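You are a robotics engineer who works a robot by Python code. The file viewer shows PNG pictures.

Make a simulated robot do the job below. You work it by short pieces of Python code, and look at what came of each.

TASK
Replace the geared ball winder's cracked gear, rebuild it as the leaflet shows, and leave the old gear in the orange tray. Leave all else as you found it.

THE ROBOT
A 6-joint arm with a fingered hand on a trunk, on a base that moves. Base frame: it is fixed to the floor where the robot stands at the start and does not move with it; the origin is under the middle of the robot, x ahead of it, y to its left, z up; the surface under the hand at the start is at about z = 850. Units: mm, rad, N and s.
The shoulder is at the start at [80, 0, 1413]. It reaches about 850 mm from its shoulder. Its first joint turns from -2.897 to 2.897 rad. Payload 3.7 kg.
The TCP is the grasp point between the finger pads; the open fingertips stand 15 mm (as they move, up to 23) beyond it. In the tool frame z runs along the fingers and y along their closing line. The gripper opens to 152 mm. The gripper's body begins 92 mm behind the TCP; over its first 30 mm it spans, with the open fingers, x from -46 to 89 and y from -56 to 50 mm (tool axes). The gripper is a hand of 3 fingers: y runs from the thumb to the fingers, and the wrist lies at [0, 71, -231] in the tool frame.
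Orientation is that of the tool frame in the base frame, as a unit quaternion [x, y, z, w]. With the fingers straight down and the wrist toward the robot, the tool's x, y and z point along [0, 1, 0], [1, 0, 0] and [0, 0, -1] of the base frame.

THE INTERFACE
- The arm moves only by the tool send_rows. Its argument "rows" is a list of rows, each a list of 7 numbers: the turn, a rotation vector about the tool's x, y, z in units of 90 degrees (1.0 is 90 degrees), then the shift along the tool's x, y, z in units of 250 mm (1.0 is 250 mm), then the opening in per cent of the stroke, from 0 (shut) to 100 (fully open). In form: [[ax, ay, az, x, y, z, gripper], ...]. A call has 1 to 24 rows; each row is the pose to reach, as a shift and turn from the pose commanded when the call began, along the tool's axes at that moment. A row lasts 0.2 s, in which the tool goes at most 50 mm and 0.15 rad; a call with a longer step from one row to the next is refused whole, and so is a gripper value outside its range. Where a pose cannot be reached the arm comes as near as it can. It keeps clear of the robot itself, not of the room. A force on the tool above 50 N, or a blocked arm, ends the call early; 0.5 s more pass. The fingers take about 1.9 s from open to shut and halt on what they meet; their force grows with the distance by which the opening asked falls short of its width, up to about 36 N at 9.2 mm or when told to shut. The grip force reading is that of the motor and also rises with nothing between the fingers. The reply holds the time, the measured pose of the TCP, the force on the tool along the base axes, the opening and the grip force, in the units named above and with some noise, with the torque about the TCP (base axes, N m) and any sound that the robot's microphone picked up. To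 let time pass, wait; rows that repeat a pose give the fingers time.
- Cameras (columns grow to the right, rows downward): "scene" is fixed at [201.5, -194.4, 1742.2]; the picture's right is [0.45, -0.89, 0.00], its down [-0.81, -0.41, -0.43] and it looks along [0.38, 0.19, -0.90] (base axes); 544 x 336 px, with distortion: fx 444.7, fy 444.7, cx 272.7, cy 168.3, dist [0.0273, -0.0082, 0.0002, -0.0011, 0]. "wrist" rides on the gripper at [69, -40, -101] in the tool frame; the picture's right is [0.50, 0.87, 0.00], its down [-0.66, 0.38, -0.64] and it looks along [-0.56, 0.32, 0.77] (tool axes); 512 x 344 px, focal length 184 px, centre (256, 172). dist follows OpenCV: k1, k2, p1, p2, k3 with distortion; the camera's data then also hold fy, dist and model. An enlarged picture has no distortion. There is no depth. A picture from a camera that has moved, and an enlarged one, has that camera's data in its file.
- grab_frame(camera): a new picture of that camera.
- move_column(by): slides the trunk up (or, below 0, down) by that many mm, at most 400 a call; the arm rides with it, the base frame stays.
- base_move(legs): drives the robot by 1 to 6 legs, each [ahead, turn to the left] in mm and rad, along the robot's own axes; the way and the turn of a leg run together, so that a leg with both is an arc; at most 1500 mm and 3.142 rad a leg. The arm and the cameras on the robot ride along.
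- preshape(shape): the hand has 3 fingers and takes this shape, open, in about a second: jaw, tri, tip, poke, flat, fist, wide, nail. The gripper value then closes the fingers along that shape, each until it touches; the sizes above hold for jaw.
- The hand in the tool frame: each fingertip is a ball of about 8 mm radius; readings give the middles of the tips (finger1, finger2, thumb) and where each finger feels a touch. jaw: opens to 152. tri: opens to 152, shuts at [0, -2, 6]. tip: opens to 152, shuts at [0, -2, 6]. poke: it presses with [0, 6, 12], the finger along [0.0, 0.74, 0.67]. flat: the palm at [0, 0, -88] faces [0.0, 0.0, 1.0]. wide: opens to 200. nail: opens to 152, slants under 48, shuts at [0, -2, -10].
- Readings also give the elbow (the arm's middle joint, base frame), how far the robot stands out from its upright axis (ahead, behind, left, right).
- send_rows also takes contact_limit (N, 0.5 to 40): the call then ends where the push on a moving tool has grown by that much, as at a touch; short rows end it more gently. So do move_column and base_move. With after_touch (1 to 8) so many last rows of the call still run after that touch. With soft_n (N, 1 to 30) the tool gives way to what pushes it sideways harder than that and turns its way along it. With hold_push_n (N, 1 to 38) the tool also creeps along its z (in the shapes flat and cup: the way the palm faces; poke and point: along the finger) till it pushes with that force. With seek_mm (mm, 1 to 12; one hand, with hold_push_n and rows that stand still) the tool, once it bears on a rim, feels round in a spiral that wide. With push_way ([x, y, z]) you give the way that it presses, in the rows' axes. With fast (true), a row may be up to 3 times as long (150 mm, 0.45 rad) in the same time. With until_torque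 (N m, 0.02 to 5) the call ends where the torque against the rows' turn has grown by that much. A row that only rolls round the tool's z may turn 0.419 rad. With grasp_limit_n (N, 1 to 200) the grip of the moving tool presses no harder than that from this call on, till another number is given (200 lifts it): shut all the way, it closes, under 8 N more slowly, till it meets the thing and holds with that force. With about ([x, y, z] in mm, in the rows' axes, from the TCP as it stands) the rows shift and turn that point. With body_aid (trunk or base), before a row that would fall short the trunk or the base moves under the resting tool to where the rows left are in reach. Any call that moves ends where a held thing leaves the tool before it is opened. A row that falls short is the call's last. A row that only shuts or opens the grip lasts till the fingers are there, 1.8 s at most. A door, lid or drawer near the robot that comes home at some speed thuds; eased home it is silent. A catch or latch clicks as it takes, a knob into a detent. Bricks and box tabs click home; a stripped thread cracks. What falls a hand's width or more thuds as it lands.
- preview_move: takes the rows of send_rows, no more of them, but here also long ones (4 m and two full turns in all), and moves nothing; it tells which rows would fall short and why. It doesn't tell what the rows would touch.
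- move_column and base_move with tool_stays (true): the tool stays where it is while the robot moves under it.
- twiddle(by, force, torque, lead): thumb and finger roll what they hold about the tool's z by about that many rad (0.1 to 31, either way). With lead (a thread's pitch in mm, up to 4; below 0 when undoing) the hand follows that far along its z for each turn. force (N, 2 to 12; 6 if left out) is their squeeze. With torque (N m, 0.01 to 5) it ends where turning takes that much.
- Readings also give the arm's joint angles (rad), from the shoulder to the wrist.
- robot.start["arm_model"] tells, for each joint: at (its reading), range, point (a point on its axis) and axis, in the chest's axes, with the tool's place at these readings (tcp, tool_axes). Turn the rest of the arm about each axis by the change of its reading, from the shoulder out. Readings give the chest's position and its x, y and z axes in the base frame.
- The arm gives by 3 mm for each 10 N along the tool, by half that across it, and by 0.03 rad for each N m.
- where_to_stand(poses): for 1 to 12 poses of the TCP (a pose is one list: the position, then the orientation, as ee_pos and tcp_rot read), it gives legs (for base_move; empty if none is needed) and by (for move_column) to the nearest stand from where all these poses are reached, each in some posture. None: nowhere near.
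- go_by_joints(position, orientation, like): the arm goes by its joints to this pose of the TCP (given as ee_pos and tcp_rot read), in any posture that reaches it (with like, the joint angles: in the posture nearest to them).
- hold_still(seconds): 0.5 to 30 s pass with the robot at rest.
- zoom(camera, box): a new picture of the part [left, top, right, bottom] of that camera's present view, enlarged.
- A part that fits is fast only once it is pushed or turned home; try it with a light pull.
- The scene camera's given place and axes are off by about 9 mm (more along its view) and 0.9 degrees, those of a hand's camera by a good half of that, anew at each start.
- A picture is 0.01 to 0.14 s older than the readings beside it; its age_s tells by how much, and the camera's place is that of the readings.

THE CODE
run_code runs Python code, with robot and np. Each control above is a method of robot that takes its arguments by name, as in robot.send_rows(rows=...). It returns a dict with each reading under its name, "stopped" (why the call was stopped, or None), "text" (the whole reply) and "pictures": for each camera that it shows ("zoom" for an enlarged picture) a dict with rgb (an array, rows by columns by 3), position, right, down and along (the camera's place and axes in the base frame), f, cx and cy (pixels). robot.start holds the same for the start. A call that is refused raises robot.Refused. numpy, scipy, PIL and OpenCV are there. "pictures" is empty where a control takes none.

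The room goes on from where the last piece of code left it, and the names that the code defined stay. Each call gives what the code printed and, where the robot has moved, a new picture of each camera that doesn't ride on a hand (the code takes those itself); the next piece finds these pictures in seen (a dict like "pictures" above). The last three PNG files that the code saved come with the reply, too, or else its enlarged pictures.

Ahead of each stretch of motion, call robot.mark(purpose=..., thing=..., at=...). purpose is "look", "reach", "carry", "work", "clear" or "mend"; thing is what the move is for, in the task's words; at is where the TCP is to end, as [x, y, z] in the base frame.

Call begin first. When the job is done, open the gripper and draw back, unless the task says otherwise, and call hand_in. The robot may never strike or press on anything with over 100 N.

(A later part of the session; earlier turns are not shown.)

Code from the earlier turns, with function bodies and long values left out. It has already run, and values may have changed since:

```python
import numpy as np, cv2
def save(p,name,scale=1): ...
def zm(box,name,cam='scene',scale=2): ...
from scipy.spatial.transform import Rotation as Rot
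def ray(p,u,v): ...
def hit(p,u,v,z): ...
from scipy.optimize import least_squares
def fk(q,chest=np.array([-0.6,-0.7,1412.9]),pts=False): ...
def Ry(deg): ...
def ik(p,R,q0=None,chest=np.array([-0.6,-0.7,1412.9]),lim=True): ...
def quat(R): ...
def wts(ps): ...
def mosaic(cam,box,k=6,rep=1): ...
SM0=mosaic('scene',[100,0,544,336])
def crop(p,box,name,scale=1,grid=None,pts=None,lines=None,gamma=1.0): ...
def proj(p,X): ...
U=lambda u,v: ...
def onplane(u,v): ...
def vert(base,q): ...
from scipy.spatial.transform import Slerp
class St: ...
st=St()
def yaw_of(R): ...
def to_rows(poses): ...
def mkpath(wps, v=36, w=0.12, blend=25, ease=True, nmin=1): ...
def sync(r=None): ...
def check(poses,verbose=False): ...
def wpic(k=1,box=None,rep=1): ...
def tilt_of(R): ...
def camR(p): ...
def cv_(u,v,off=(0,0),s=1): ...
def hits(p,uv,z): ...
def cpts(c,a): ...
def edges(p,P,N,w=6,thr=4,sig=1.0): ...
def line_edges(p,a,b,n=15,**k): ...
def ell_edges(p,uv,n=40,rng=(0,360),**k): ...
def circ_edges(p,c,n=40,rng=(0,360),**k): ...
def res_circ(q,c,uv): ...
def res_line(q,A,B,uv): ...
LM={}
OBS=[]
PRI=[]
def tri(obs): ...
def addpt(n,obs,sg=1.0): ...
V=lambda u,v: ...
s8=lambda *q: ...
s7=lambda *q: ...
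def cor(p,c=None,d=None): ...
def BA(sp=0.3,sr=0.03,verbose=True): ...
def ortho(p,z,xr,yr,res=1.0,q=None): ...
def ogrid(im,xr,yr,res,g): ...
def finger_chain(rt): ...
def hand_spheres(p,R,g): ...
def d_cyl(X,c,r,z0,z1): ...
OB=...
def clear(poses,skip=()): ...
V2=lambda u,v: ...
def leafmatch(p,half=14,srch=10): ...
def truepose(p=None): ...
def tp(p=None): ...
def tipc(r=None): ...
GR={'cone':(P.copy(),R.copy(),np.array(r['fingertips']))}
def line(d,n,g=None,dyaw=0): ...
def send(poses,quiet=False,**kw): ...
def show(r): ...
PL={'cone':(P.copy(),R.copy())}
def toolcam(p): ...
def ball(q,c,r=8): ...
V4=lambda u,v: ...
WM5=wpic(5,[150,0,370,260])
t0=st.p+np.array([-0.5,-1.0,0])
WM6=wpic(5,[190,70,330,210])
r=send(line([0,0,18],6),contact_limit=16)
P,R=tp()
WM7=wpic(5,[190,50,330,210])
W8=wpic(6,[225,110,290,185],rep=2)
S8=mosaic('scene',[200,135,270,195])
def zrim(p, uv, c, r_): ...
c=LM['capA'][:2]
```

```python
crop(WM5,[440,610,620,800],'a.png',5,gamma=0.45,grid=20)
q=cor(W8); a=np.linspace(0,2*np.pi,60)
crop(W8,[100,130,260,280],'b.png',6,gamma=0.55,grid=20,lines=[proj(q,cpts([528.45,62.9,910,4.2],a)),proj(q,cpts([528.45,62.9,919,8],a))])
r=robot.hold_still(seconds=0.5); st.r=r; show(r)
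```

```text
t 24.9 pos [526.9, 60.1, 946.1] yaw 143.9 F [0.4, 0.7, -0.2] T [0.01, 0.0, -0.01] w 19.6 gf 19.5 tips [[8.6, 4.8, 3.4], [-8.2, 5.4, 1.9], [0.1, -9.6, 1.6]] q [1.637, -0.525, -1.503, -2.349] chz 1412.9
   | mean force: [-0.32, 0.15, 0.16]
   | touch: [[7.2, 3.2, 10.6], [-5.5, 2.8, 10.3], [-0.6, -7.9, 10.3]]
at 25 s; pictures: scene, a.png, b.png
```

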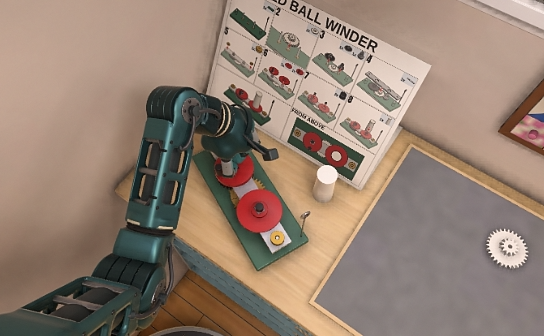

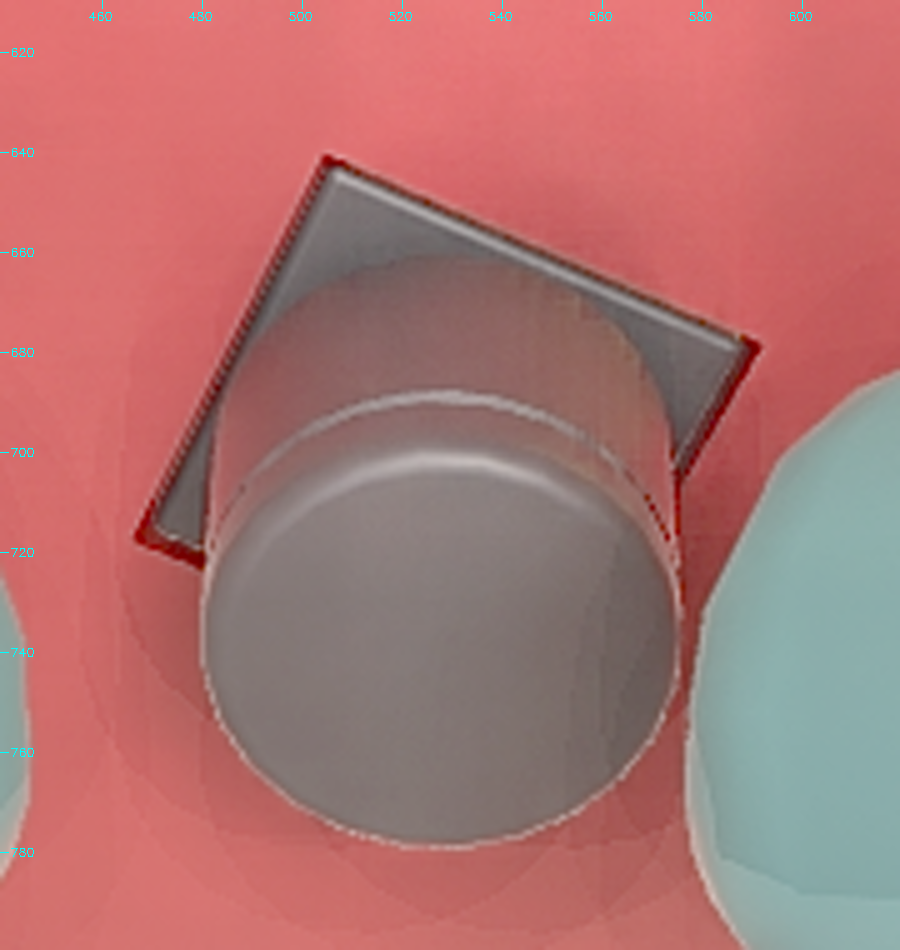

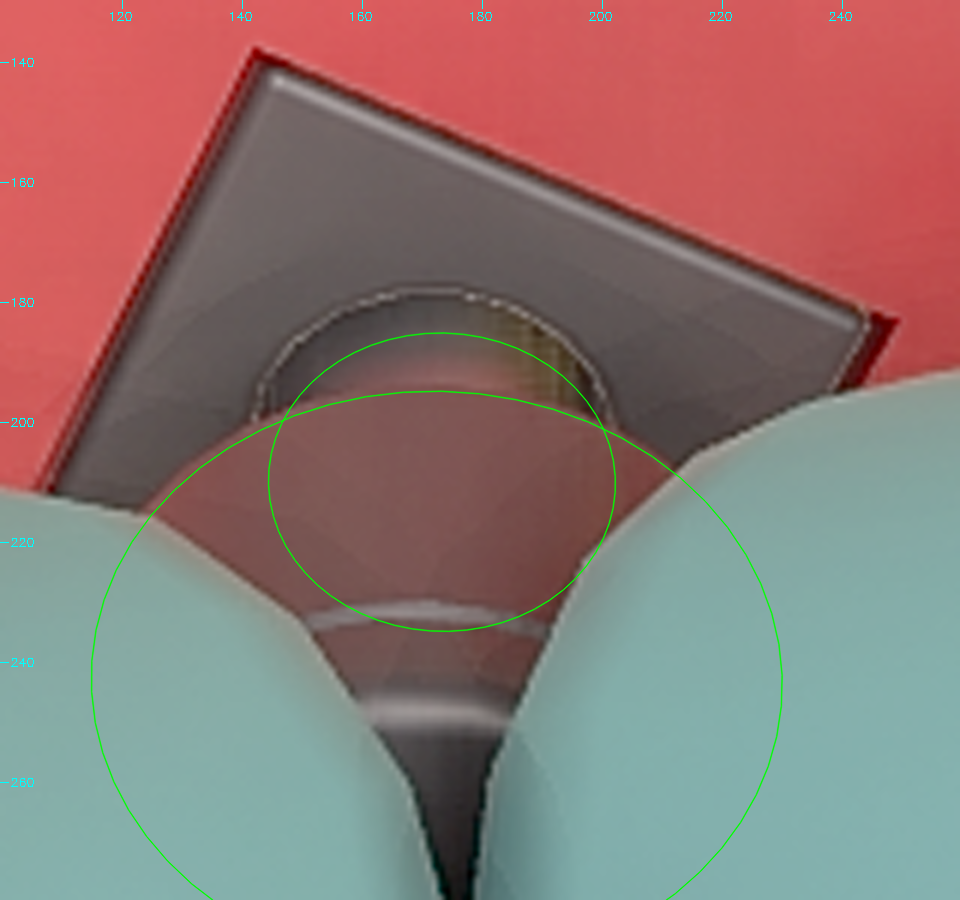

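```python
def fitc(p,c0,free=(0,1),rng=(0,360),w=6,n=60,thr=4,it=2,E=None):
    c=np.array(c0,float); free=list(free); q=cor(p)
    for k in range(it):
        rs=rng if isinstance(rng,list) else [rng]
        uv=E if E is not None else np.concatenate([circ_edges(p,c,n=max(6,int(n*(b-a)/360)),rng=(a,b),w=w if k==0 else min(w,3),thr=thr) for a,b in rs])
        def f(x):
            cc=c.copy(); cc[free]=x; return res_circ(q,cc,uv)
        s_=least_squares(f,c[free],loss='cauchy',f_scale=0.7); c[free]=s_.x
    return c,len(uv),float(np.median(np.abs(s_.fun)))
W9=wpic(5,[170,0,360,230])
for nm,p in (('w5',WM5),('w6',WM6),('w7',WM7),('w9',W9)):
    print(nm,truepose(p)[0],fitc(p,LM['crank'],rng=(190,350),w=8),fitc(p,LM['crank'],free=(0,1,3),rng=(190,350),w=8))
S9=mosaic('scene',[185,125,320,275])
for n in ('nutB','nutA'):
    c=np.r_[LM[n][:3],13]; print(n,fitc(SM0,c,free=(0,1,3),w=4),fitc(S9,c,free=(0,1,3),w=4))
q=cor(W9); crop(W9,[0,0,950,1150],'a.png',1,lines=[proj(q,cpts(LM[n],a)) for n in ('crank','spool')])
```

```text
w5 [529.54  63.14 950.99] (array([528.64,  62.52, 910.15,  39.77]), 21, 0.6731794614307988) (array([528.23,  63.5 , 910.15,  40.5 ]), 21, 0.48879370335633276)
w6 [528.79  63.59 926.47] (array([528.98,  62.85, 910.15,  39.77]), 12, 0.47092636771006857) (array([529.4 ,  63.61, 910.15,  40.53]), 21, 0.716571848060772)
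w7 [528.04  61.72 944.18] (array([528.79,  62.43, 910.15,  39.77]), 19, 0.48589818833343845) (array([528.62,  62.75, 910.15,  40.05]), 22, 0.5691794455859388)
w9 [527.91  61.8  943.85] (array([529.04,  62.53, 910.15,  39.77]), 21, 0.581837866811764) (array([529.02,  62.78, 910.15,  39.99]), 22, 0.6830249275505342)
nutB (array([437.32, -83.68, 911.25,  13.17]), 60, 0.23931907434497457) (array([437.38, -83.69, 911.25,  13.2 ]), 59, 0.2466027134810992)
nutA (array([563.79, 119.67, 911.7 ,  13.46]), 59, 0.0859108424597997) (array([555.81, 114.06, 911.7 ,  23.45]), 7, 0.28774250648427124)
at 25 s; pictures: a.png
```

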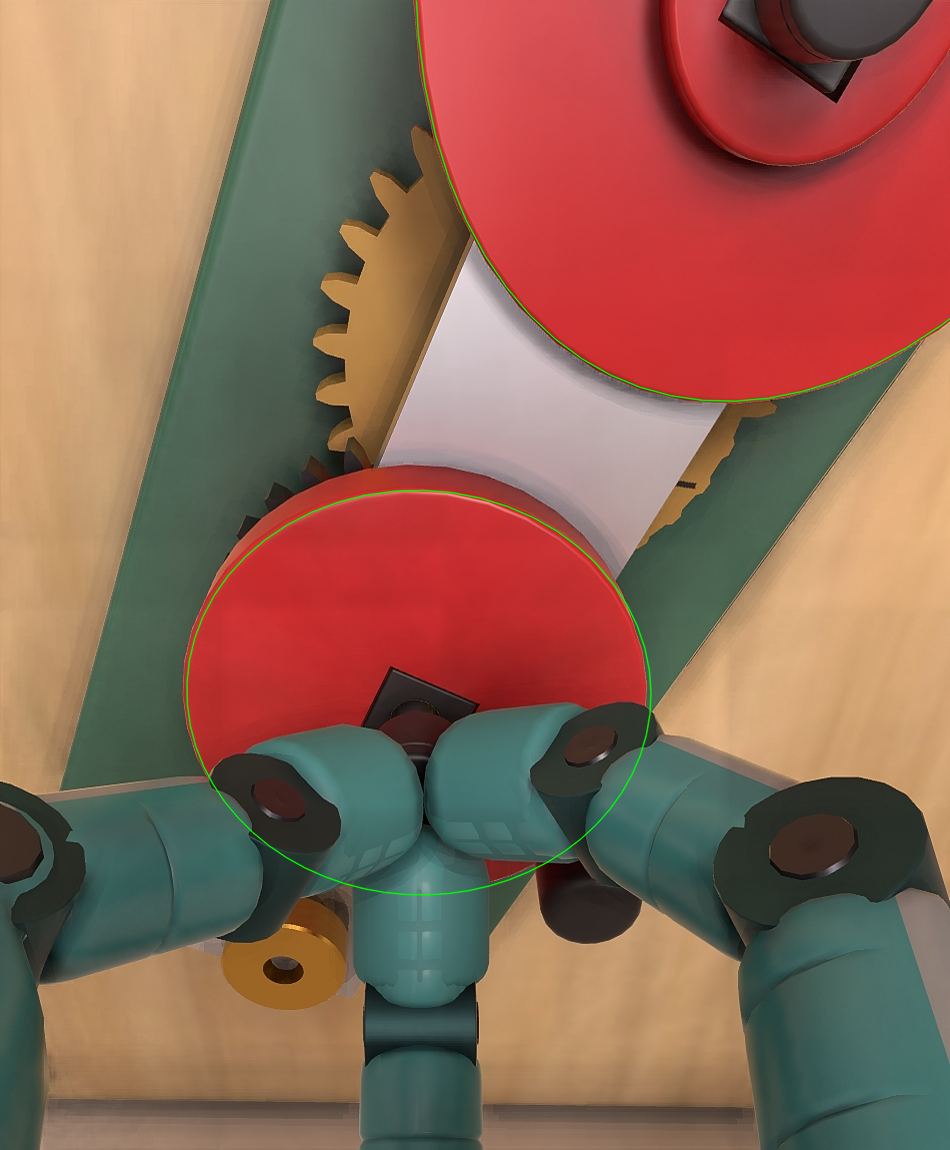

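```python
robot.mark(purpose='mend',thing='the black cap that slid in the fingers: grip it lower',at=[528.6,62.6,923])
t0=st.p+[0.4,1.2,0]
r=send([(t0+[0,0,-z],st.R,0) for z in (0.5,2.5,4.5,6.5,8.5,10)],contact_limit=3)
P,R=tp(); W8=wpic(6,[225,110,290,185]); crop(W8,[0,0,390,450],'a.png',2.4,gamma=0.55)
```

```text
t 26.4 pos [527.2, 63.5, 935.8] yaw 143.9 F [-0.6, -0.9, -0.2] T [-0.03, 0.0, 0.01] w 19.9 gf 19.8 tips [[8.6, 4.8, 3.4], [-8.2, 5.4, 1.9], [0.1, -9.6, 1.6]] q [1.6, -0.529, -1.473, -2.327] chz 1412.9
   | touch: [[7.1, 3.5, 9.8], [-6.5, 3.0, 9.7], [-1.1, -8.5, 9.8]]
true [528.79  63.05 933.94] yaw 143.97 z-axis [ 0.11 -0.06] true-cmd [ 1.59  0.09 -1.31] true-ee [ 1.59 -0.45 -1.86]
at 26 s; pictures: scene, a.png
```

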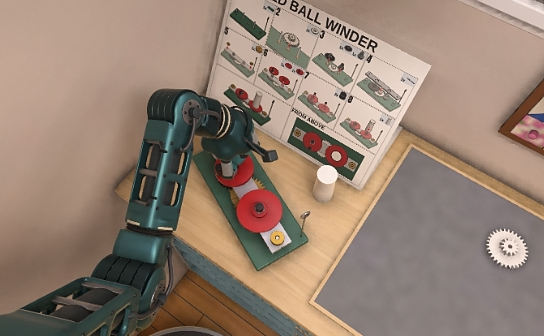

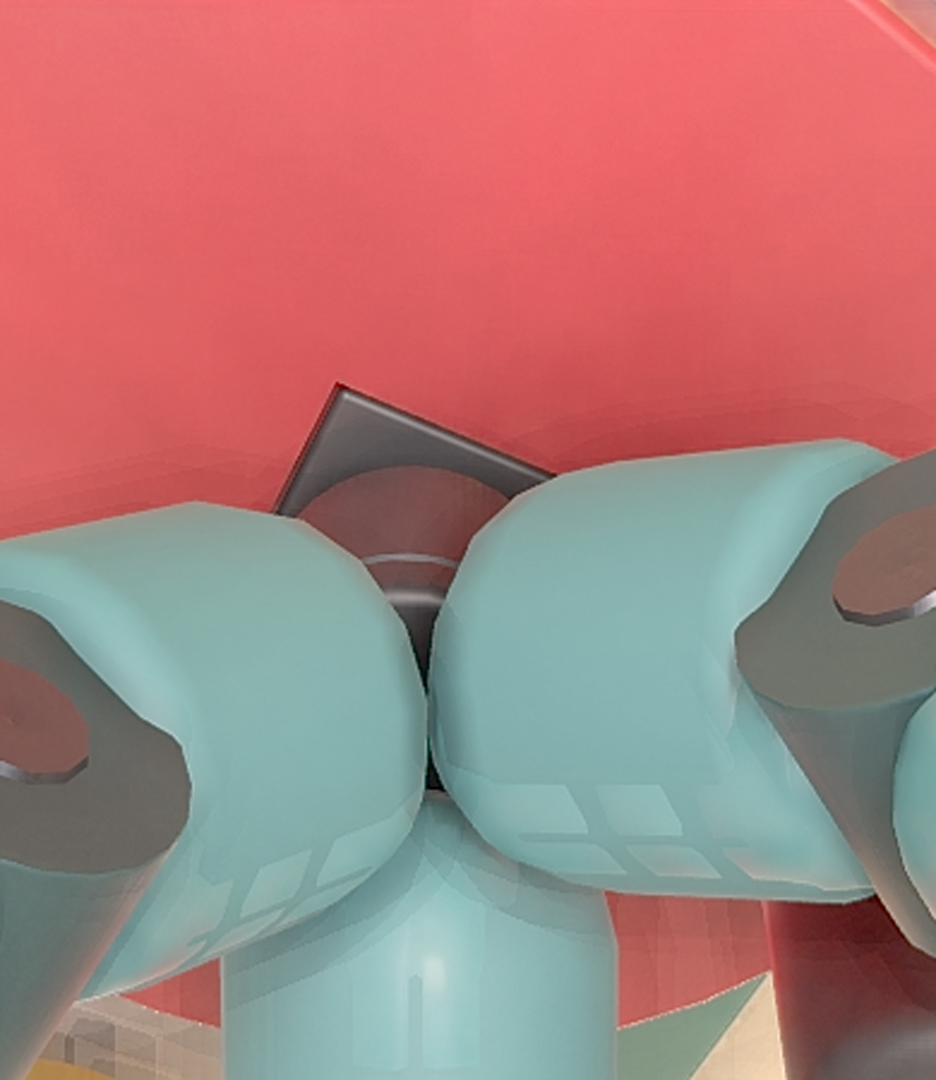

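```python
t0=st.p+[0,-0.4,0]; dz=925.8-P[2]
r=send([(t0,st.R,31),(t0+[0,0,dz/2],st.R,31),(t0+[0,0,dz],st.R,31)],contact_limit=4); P,R=tp()
t0=st.p+[0,0,924.2-P[2]]
r=send([(t0,st.R,24),(t0,st.R,0)],grasp_limit_n=12); P,R=tp(); print(tipc())
W8=wpic(6,[215,100,300,195]); crop(W8,[0,0,510,570],'a.png',2,gamma=0.55)
```

```text
t 27.9 pos [526.8, 62.2, 928.3] yaw 143.9 F [-0.6, -0.1, -0.1] T [0.0, 0.01, 0.01] w 31.2 gf 0.1 tips [[20.6, 11.9, 5.9], [-20.8, 12.2, 5.4], [-0.4, -23.8, 6.2]] q [1.585, -0.529, -1.452, -2.316] chz 1412.9
true [527.93  62.9  927.75] yaw 143.91 z-axis [0.03 0.03] true-cmd [0.72 0.34 0.63] true-ee [ 1.13  0.7  -0.55]
t 28.8 pos [526.9, 62.5, 927.0] yaw 144.0 F [0.6, 0.4, 4.2] T [0.0, -0.04, -0.02] w 17.0 gf 0.1 tips [[15.1, 8.2, 6.4], [-13.2, 7.7, 5.7], [0.4, -15.6, 6.0]] q [1.58, -0.531, -1.445, -2.313] chz 1412.9
   | touch: [[11.4, 11.4, 15.1], [-11.3, 10.1, 16.0], [-0.1, -14.8, 14.5]]
true [528.49  61.82 927.12] yaw 143.99 z-axis [ 0.17 -0.08] true-cmd [ 1.28 -0.74  3.55] true-ee [ 1.59 -0.68  0.12]
(array([1.08, 0.42]), np.float64(8.032363252868496))
at 29 s; pictures: scene, a.png
```

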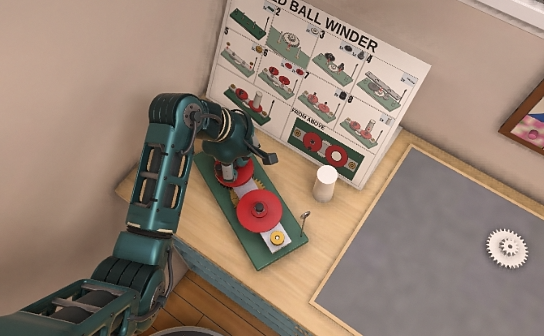

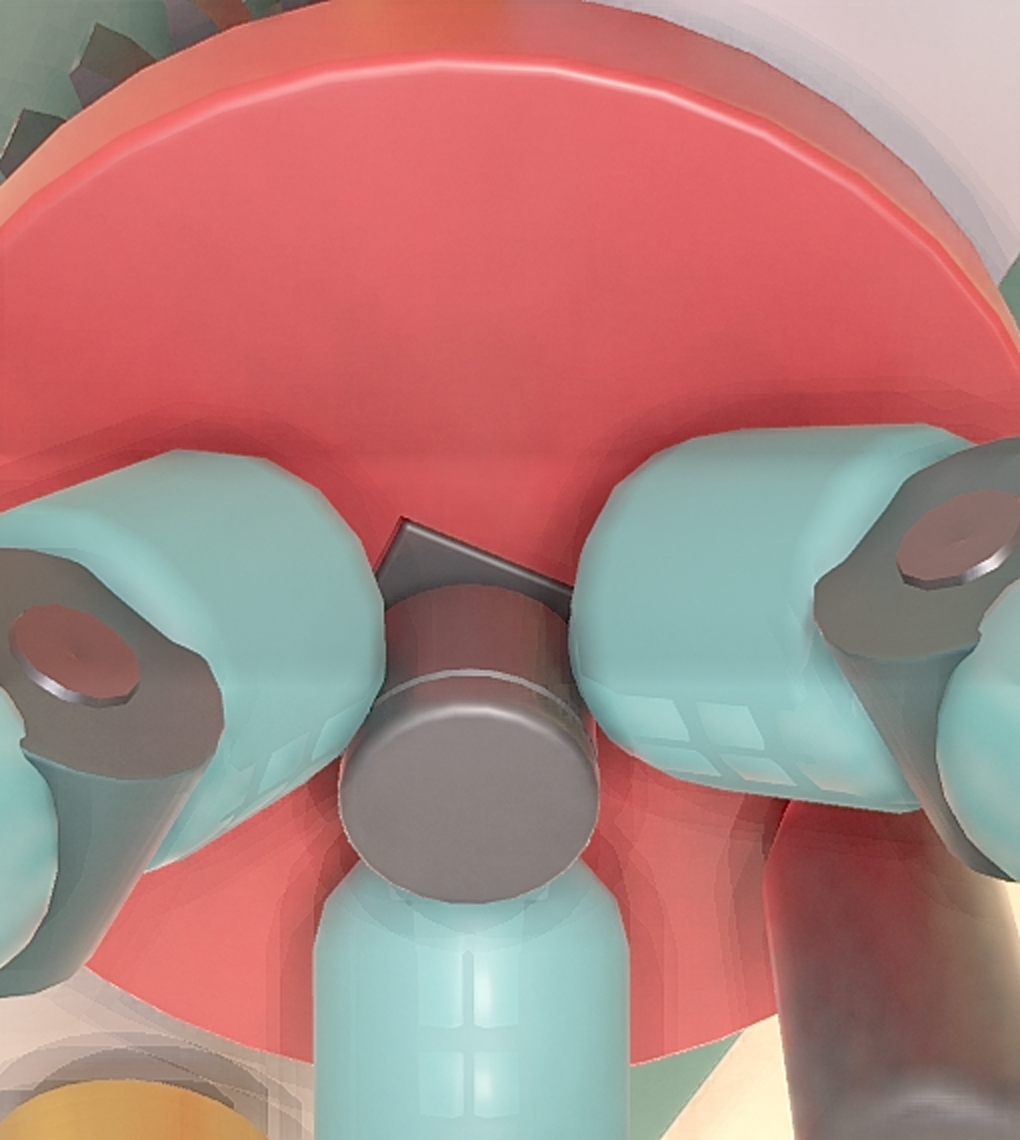

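```python
t0=st.p+[0,0.3,3.9]
r=send([(t0,st.R,0)]*4,grasp_limit_n=12); P,R=tp(); print(tipc())
W8=wpic(6,[215,100,300,195]); crop(W8,[0,0,510,570],'a.png',2,gamma=0.55)
```

```text
t 29.9 pos [527.2, 62.1, 926.7] yaw 143.9 F [1.6, -2.0, -0.6] T [-0.01, 0.01, -0.01] w 12.7 gf 12.6 tips [[11.4, 6.1, 5.4], [-13.1, 6.8, 4.5], [0.1, -12.5, 6.5]] q [1.585, -0.531, -1.452, -2.316] chz 1412.2
   | mean force: [1.66, -2.28, -1.11]
   | touch: [[6.0, 4.8, 5.2], [-7.6, 4.8, 5.4], [-0.7, -6.6, 4.1]]
true [527.77  62.14 925.8 ] yaw 143.96 z-axis [ 0.14 -0.24] true-cmd [ 0.56 -0.72 -1.67] true-ee [ 0.57  0.04 -0.9 ]
(array([-1.01,  0.91]), np.float64(5.4516546112725575))
at 30 s; pictures: scene, a.png
```

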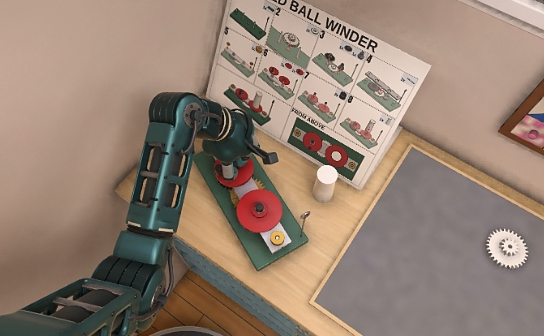

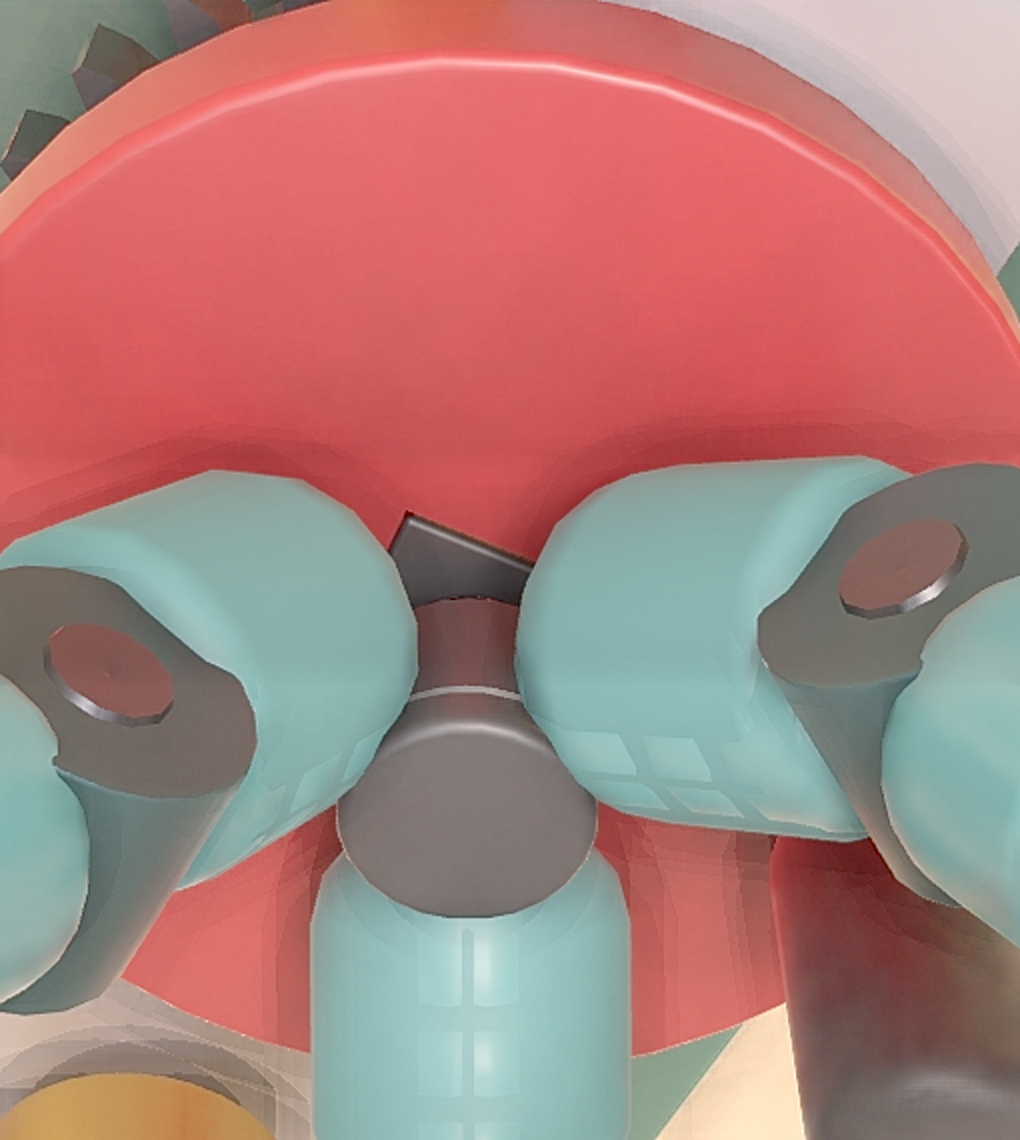

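```python
GR['capA']=(P.copy(),R.copy(),np.array(r['fingertips']))
OB['handle']=lambda X:d_cyl(X,(503,81),8,905,940)
robot.mark(purpose='carry',thing='the black cap of the crank, to a free spot on the table',at=[452,178,863])
t0=st.p+[0.3,-0.4,0]
r=send([(t0+[0,0,z],st.R,0) for z in (3,7,11,15)],contact_limit=14)
assert not r['stopped'] and 'touch' in r
print(r['touch'])
pa=mkpath([([527,63,968],145,None),([465,160,962],162,None),([452,178,915],165,None),([452,178,872],165,None)],v=34,blend=14)
check(pa); clear([(p,R_,14) for p,R_,g in pa])
r=send(pa); P,R=tp()
r=send(line([0,0,-15],6),contact_limit=2.0); P,R=tp()
W8=wpic(6,[215,100,300,195]); crop(W8,[0,0,510,570],'a.png',2,gamma=0.7)
```

```text
t 31.2 pos [527.9, 61.6, 943.3] yaw 143.9 F [-0.2, -0.2, 0.1] T [-0.02, 0.0, -0.02] w 12.9 gf 11.9 tips [[11.4, 6.1, 5.4], [-13.1, 6.8, 4.5], [0.1, -12.7, 4.6]] q [1.621, -0.527, -1.494, -2.339] chz 1413.7
   | touch: [[6.2, 4.8, 5.6], [-7.6, 3.6, 4.7], [-1.1, -6.7, 5.8]]
[[6.2, 4.8, 5.6], [-7.6, 3.6, 4.7], [-1.1, -6.7, 5.8]]
rows 9 ik err 0.0 q5min -1.58 q6min -2.44 q3min 1.58
every row is in reach
fingertips at the last pose, as now bent (base frame): [[444.0, 169.0, 867.0], [449.0, 191.0, 867.0], [465.0, 175.0, 867.0]]
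clear {'wall': 20, 'handle': 12}
t 33.5 pos [452.3, 178.3, 873.9] yaw 165.0 F [-0.6, -0.1, -0.8] T [0.04, -0.01, 0.0] w 13.5 gf 12.6 tips [[11.4, 6.1, 5.4], [-13.1, 6.8, 4.5], [0.1, -11.4, 4.9]] q [1.585, -0.518, -1.306, -2.29] chz 1413.7
   | touch: [[6.2, 5.1, 3.9], [-6.5, 3.7, 4.6], [-0.6, -7.7, 5.3]]
true [453.8  179.06 873.33] yaw 165.01 z-axis [-0.05 -0.06] true-cmd [1.8  1.06 1.33] true-ee [ 1.5   0.76 -0.57]
t 35.1 pos [453.4, 179.4, 864.9] yaw 165.0 F [1.0, 0.7, 0.4] T [-0.02, -0.01, 0.01] w 12.8 gf 12.1 tips [[11.4, 6.1, 5.4], [-13.1, 6.8, 4.5], [0.1, -11.4, 4.9]] q [1.555, -0.524, -1.278, -2.272] chz 1413.7
   | touch: [[6.2, 5.2, 3.5], [-7.2, 4.0, 5.9], [-0.2, -7.1, 6.3]]
   | stopped in row 5: the force on the tool changed by as much as was asked; the commanded pose now lies on the row's line, as far along as the tool got
true [454.32 179.79 863.85] yaw 165.04 z-axis [-0.01 -0.04] true-cmd [ 2.32  1.79 -1.03] true-ee [ 0.92  0.39 -1.05]
at 35 s; pictures: scene, a.png
```

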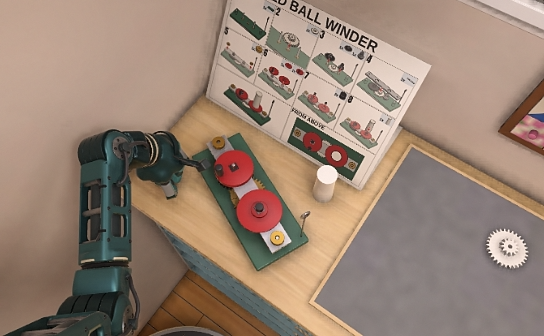

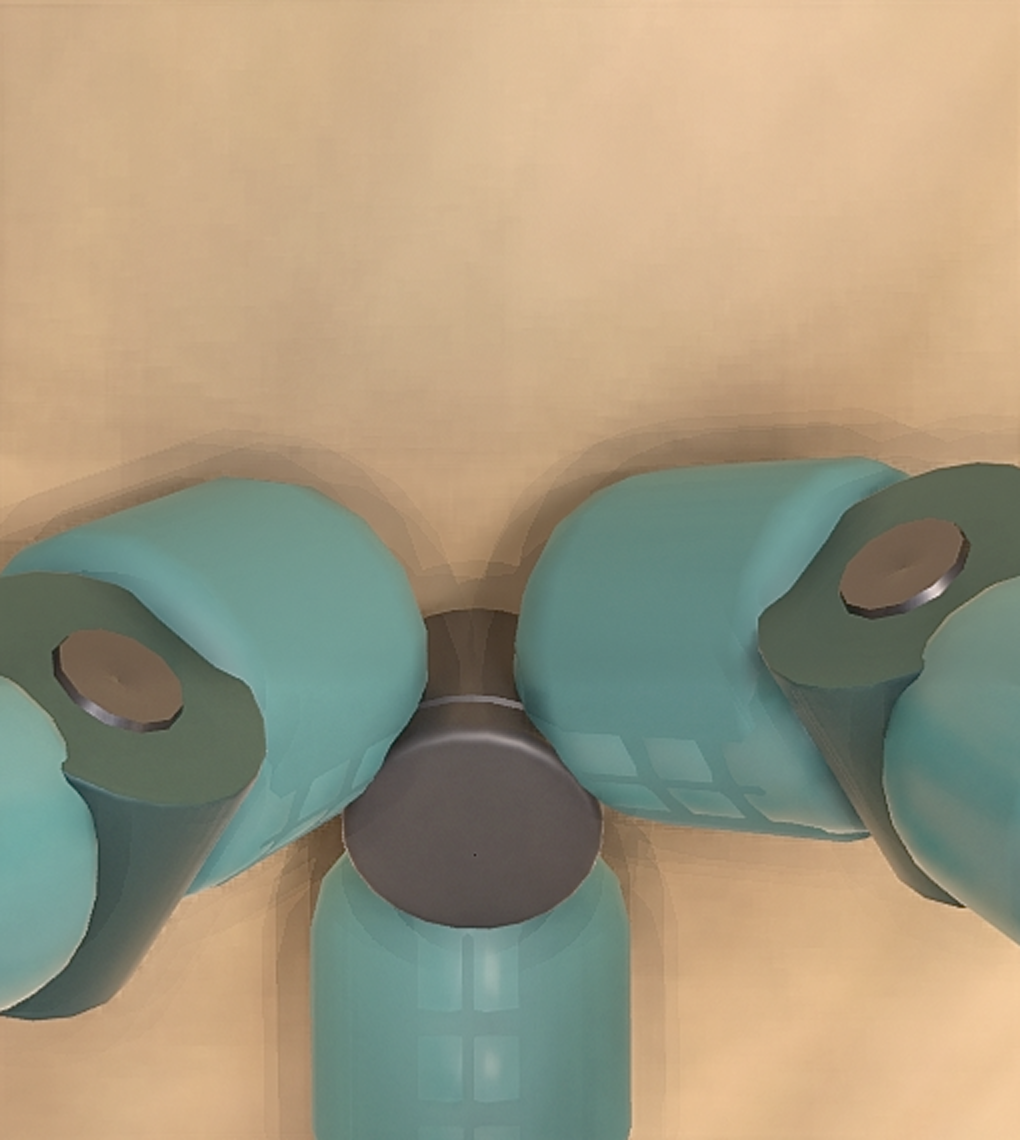

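```python
PL['capA']=(P.copy(),R.copy())
SM3=mosaic('scene',[185,125,320,275])
crop(SM3,[100,50,750,800],'a.png',1.6,grid=50,gamma=0.7)
crop(SM3,[340,410,540,610],'b.png',5,grid=20,gamma=0.55)
crop(SM3,[200,160,400,360],'c.png',5,grid=20,gamma=0.55)
```

```text
at 35 s; pictures: a.png, b.png, c.png
```

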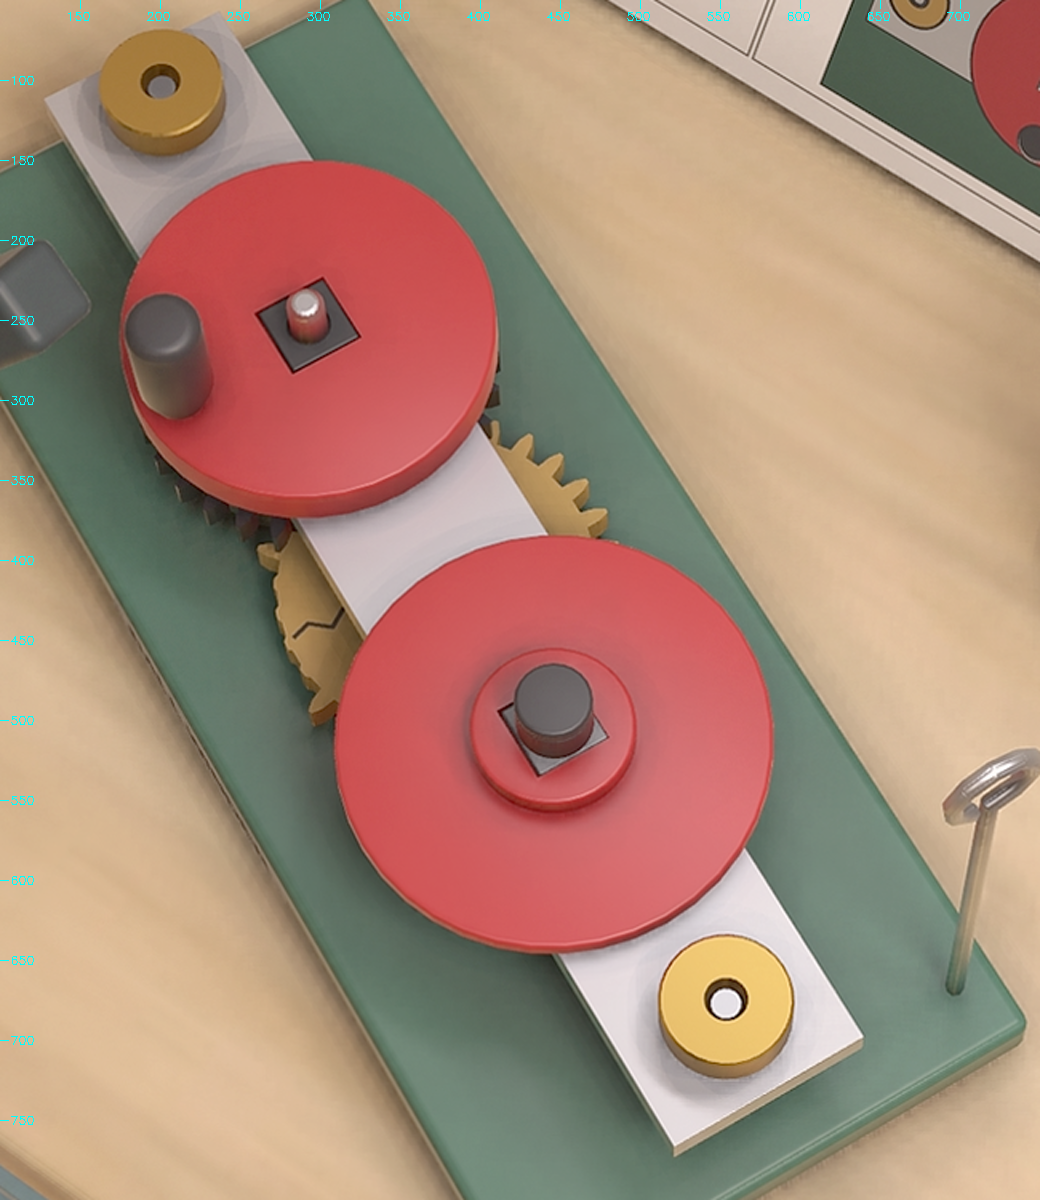

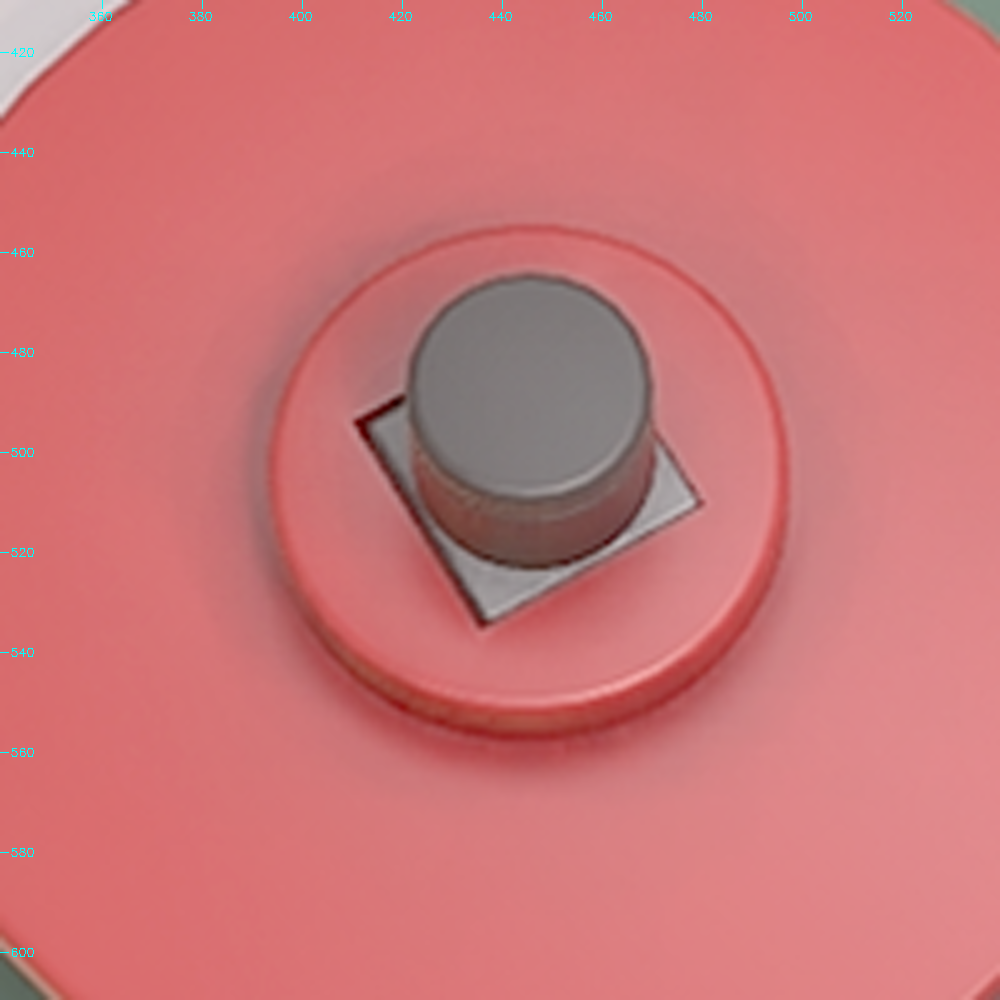

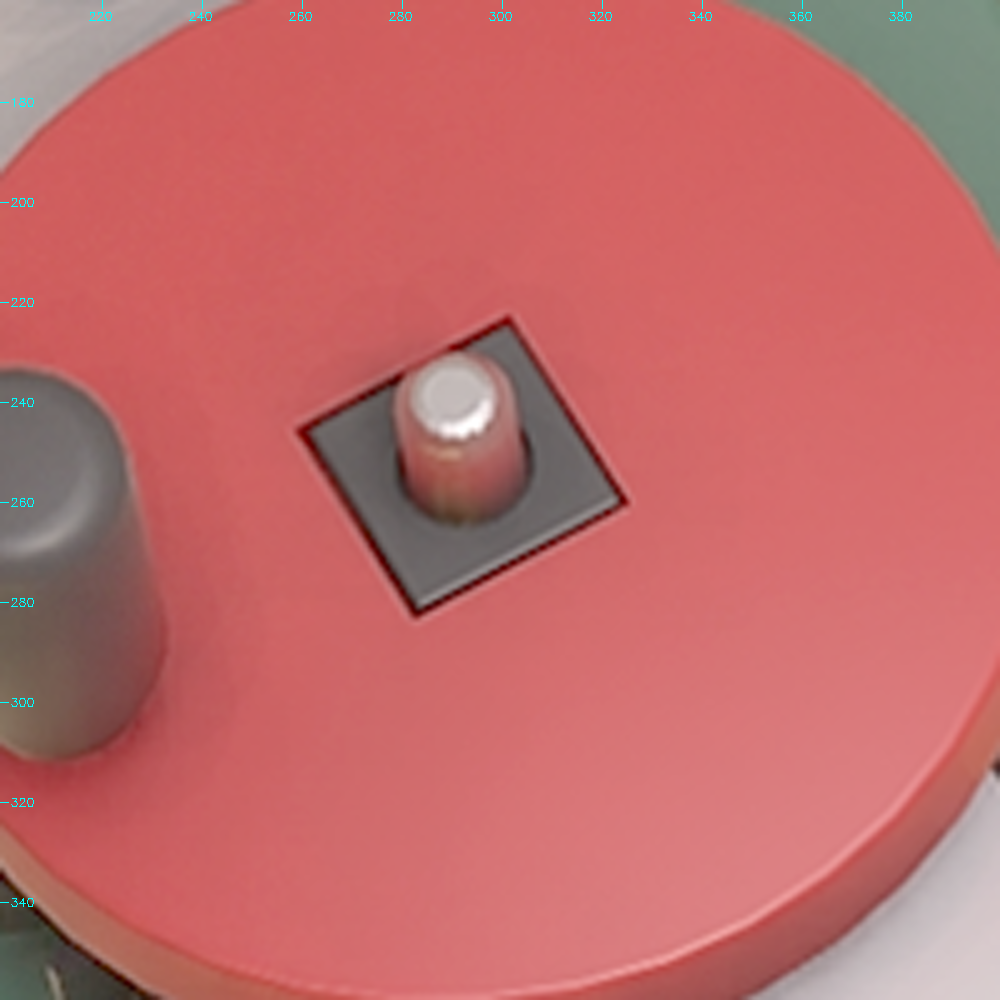

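```python
W9['key']='w9'
cc=lambda *q:cv_(*q,(200,160),5); cb=lambda *q:cv_(*q,(340,410),5); c5=lambda *q:cv_(*q,(440,610),5)
addpt('sqA_R',[(SM3,cc(630,503)),(WM5,c5(327,154))]); addpt('sqA_B',[(SM3,cc(413,619)),(WM5,c5(761,346))]); addpt('sqA_T',[(SM3,cc(513,314)),(WM5,c5(134,538))])
addpt('sqB_L',[(SM3,cb(353,421)),(WM5,(946,79)),(W9,(837,102))]); addpt('nutA',[(W9,(283.5,970))]); addpt('sqA_R',[(W9,(390,666))])
PRI.append(lambda L:(L['sqA_R'][2]+L['sqA_B'][2]+L['sqA_T'][2])/3/0.3-911.9/0.3)
BA(sp=0.15,sr=0.02)
q=cor(SM3)
print('capB',fitc(SM3,[472.7,-26.3,925,8],free=(0,1,3),w=4,thr=2))
print('boss',fitc(SM3,[472.7,-26.3,911.9,17],free=(0,1,3),w=3,thr=2))
for n,uv in dict(L=cb(353,421),B=cb(484,630),R=cb(705,503)).items(): print(n,hit(q,*uv,LM['sqB_L'][2]))
print('A L',hit(q,*cc(297,429),911.9))
```

```text
cost 55.1 n 755
scene [ 1.31 -3.04 11.72  0.55 -0.12 -0.29  0.84] [1.26 1.11 5.79 0.06 0.08 0.06 0.67]
wrist [ 2.6  -0.54 -5.74 -0.09 -0.4   0.24 -0.19] [0.18 0.59 0.61 0.04 0.04 0.05 0.14]
w0 [-0.04  0.    0.05  0.01 -0.   -0.01]
w1 [ 0.07  0.13  0.13  0.01 -0.02  0.02]
w2 [ 0.06 -0.11  0.2  -0.01 -0.01  0.01]
w4 [ 0.   -0.01 -0.35 -0.01  0.01 -0.02]
w5 [ 0.07 -0.05 -0.13 -0.01 -0.   -0.  ]
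w9 [-0.16  0.03  0.1   0.    0.01  0.01]
brBr [ 446.73 -109.83  898.72] [0.19 0.21 0.78]
brBl [409.57 -86.7  898.72] [0.2  0.24 0.78]
brAr [591.79 122.68 898.74] [0.42 0.57 0.78]
brBl_bot [409.37 -87.63 892.43] [0.37 0.59 1.3 ]
rodbase [ 473.92 -118.73  866.04] [0.32 0.34 1.02]
eye [ 473.75 -119.25  990.14] [0.55 0.69 1.2 ]
nutB [437.1  -83.8  912.75] [0.22 0.26 0.9 ]
nutA [564.23 119.64 913.2 ] [0.33 0.57 0.81]
leafR [ 627.24 -186.8   850.54] [1.44 0.55 2.53]
gear [ 639.97 -488.89  877.19] [0.78 0.62 1.01]
cone [ 472.71  -26.62 1000.9    20.  ] [0.21 0.31 0.78 0.05]
mFL [ 373.38 -194.63  857.31] [0.15 0.17 0.79]
mBL [ 775.04 -246.8   857.3 ] [0.6  0.38 0.79]
mFR [ 300.86 -750.    857.31] [0.73 1.   0.8 ]
mBR [ 703.1  -800.    857.33] [1.18 1.   0.8 ]
spool [472.92 -26.45 901.98  45.15] [0.29 0.34 1.23 0.16]
crank [528.71  62.52 911.5   39.81] [0.27 0.42 0.83 0.14]
capA [528.47  62.59 925.18   7.98] [0.27 0.49 0.85 0.09]
sqA_R [531.17  51.14 911.43] [0.34 0.63 0.9 ]
sqA_B [516.76  59.9  912.04] [0.28 0.57 0.82]
sqA_T [539.83  65.09 912.2 ] [0.36 0.69 0.88]
sqB_L [469.57 -14.89 913.07] [0.26 0.24 0.88]
  big None brAr 2.051911513644524
  big w5 nutA 2.051898299785422
  big w5 sqB_L 3.7683022883244917
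  big w9 sqB_L 7.852661458403939
  big w9 sqA_R 2.0107172910529663
capB (array([473.27, -26.31, 925.  ,   7.73]), 59, 0.209192736316481)
boss (array([472.63, -26.22, 911.9 ,  16.77]), 53, 0.2866073836906521)
L [469.57 -14.94 913.07]
B [460.82 -29.29 913.07]
R [475.08 -37.89 913.07]
A L [525.49  73.86 911.9 ]
at 35 s; pictures: none, as the robot has not moved
```

```python
OBS[:]=[o for o in OBS if not (o[2]=='sqB_L' and o[0] is W9)]
SA=np.array([528.4,62.5]); SB=np.array([472.5,-26.4]); SC=(SA+SB)/2; AXD=(SA-SB)/105.0; AXN=np.array([-AXD[1],AXD[0]])
BIAS=np.array([1.1,0.5,-0.3])
def C(x,y,z): return np.array([x,y,z],float)-BIAS
robot.mark(purpose='clear',thing='the black cap of the crank',at=[453,178,890])
r=send([(st.p+[0,0,0.8],st.R,30),(st.p+[0,0,1],st.R,30),(st.p+[0,0,12],st.R,30)],quiet=True)
robot.mark(purpose='reach',thing='the black cap on the spool disc',at=[472.5,-26.4,928])
pa=mkpath([([448,165,945],163,30),([452,40,962],150,30),(C(*SB,958),145,30),(C(*SB,940),145,30)],v=36,blend=16)
check(pa); clear(pa)
r=send(pa); P,R=tp()
W10=wpic(5,[190,40,330,210]); q=cor(W10)
print(fitc(W10,[472.5,-26.4,925.2,8],free=(0,1),w=5,thr=2))
crop(W10,[0,0,700,850],'a.png',1.2,lines=[proj(q,cpts([472.5,-26.4,925.2,8],a)),proj(q,cpts([472.5,-26.4,912,17],a))])
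```

```text
rows 10 ik err 0.0 q5min -1.59 q6min -2.58 q3min 1.65
every row is in reach
fingertips at the last pose, as now bent (base frame): [[450.0, -36.0, 934.0], [473.0, -4.0, 934.0], [491.0, -40.0, 934.0]]
clear {'wall': 22, 'guide': 34, 'handle': 17}
t 39.5 pos [473.6, -26.9, 939.6] yaw 144.9 F [1.1, -0.7, -0.1] T [-0.01, 0.0, 0.01] w 30.0 gf 0.0 tips [[19.8, 11.8, 5.8], [-19.0, 11.6, 5.1], [0.3, -22.9, 5.8]] q [1.897, -0.401, -1.47, -2.567] chz 1413.7
true [473.19 -26.11 939.6 ] yaw 144.85 z-axis [0.18 0.12] true-cmd [ 1.79  0.79 -0.7 ] true-ee [-0.41  0.79 -0.  ]
(array([472.52, -26.75, 925.2 ,   8.  ]), 43, 0.3176448205560147)
at 39 s; pictures: scene, a.png
```

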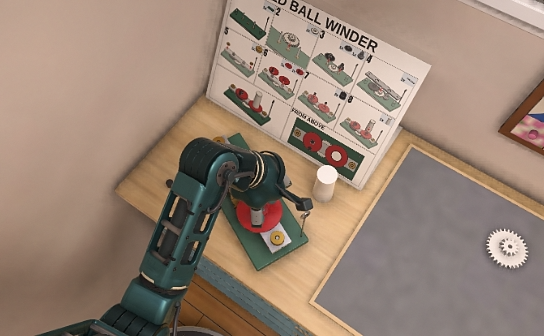

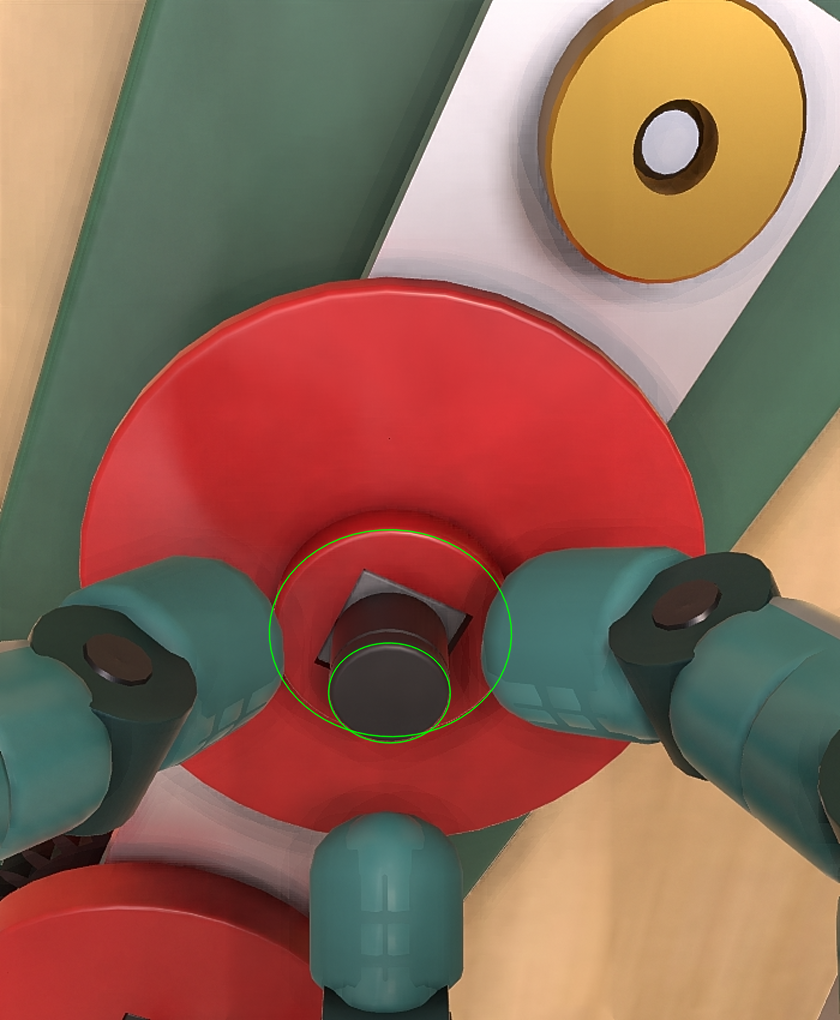

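```python
def aim(x,y,z,k=0.6):
    P,_=truepose(); return np.array([x,y,z],float)-(k*(P-st.p)+(1-k)*BIAS)
def lineto(t,n,R=None,g=None):
    R=st.R if R is None else (Ry(R) if np.isscalar(R) else R); sl=Slerp([0,1],Rot.from_matrix([st.R,R]))
    return [(st.p+(np.array(t)-st.p)*(i+1)/n,sl((i+1)/n).as_matrix(),st.g if g is None else g) for i in range(n)]
r=send(lineto(aim(472.5,-26.5,927.3),2),quiet=True); P,R=tp()
t0=st.p+np.clip(np.array([472.5,-26.5,927.2])-P,-1.5,1.5)*0.8
r=send([(t0,st.R,22),(t0,st.R,0),(t0,st.R,0)],grasp_limit_n=18); P,R=tp(); print(tipc())
W8=wpic(6,[215,100,300,195]); crop(W8,[0,0,510,570],'a.png',1.6,gamma=0.55)
```

```text
true [471.85 -27.9  926.39] yaw 144.89 z-axis [0.13 0.13] true-cmd [ 0.86 -0.72 -1.45] true-ee [ 0.25  0.9  -1.21]
t 41.9 pos [472.4, -26.8, 928.1] yaw 144.9 F [1.6, -0.3, -0.9] T [0.01, -0.07, 0.03] w 11.7 gf 12.7 tips [[11.8, 6.6, 5.1], [-12.0, 7.3, 5.8], [0.1, -12.9, 5.9]] q [1.866, -0.407, -1.426, -2.55] chz 1413.1
   | mean force: [1.33, 0.06, 0.49]
   | touch: [[6.5, 4.7, 3.3], [-6.8, 3.7, 5.0], [-0.8, -8.4, 7.5]]
true [473.61 -27.18 925.53] yaw 144.89 z-axis [0.11 0.08] true-cmd [ 2.1  -1.12 -2.96] true-ee [ 1.21 -0.38 -2.57]
(array([-0.29,  0.59]), np.float64(5.497745433165591))
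at 42 s; pictures: scene, a.png
```

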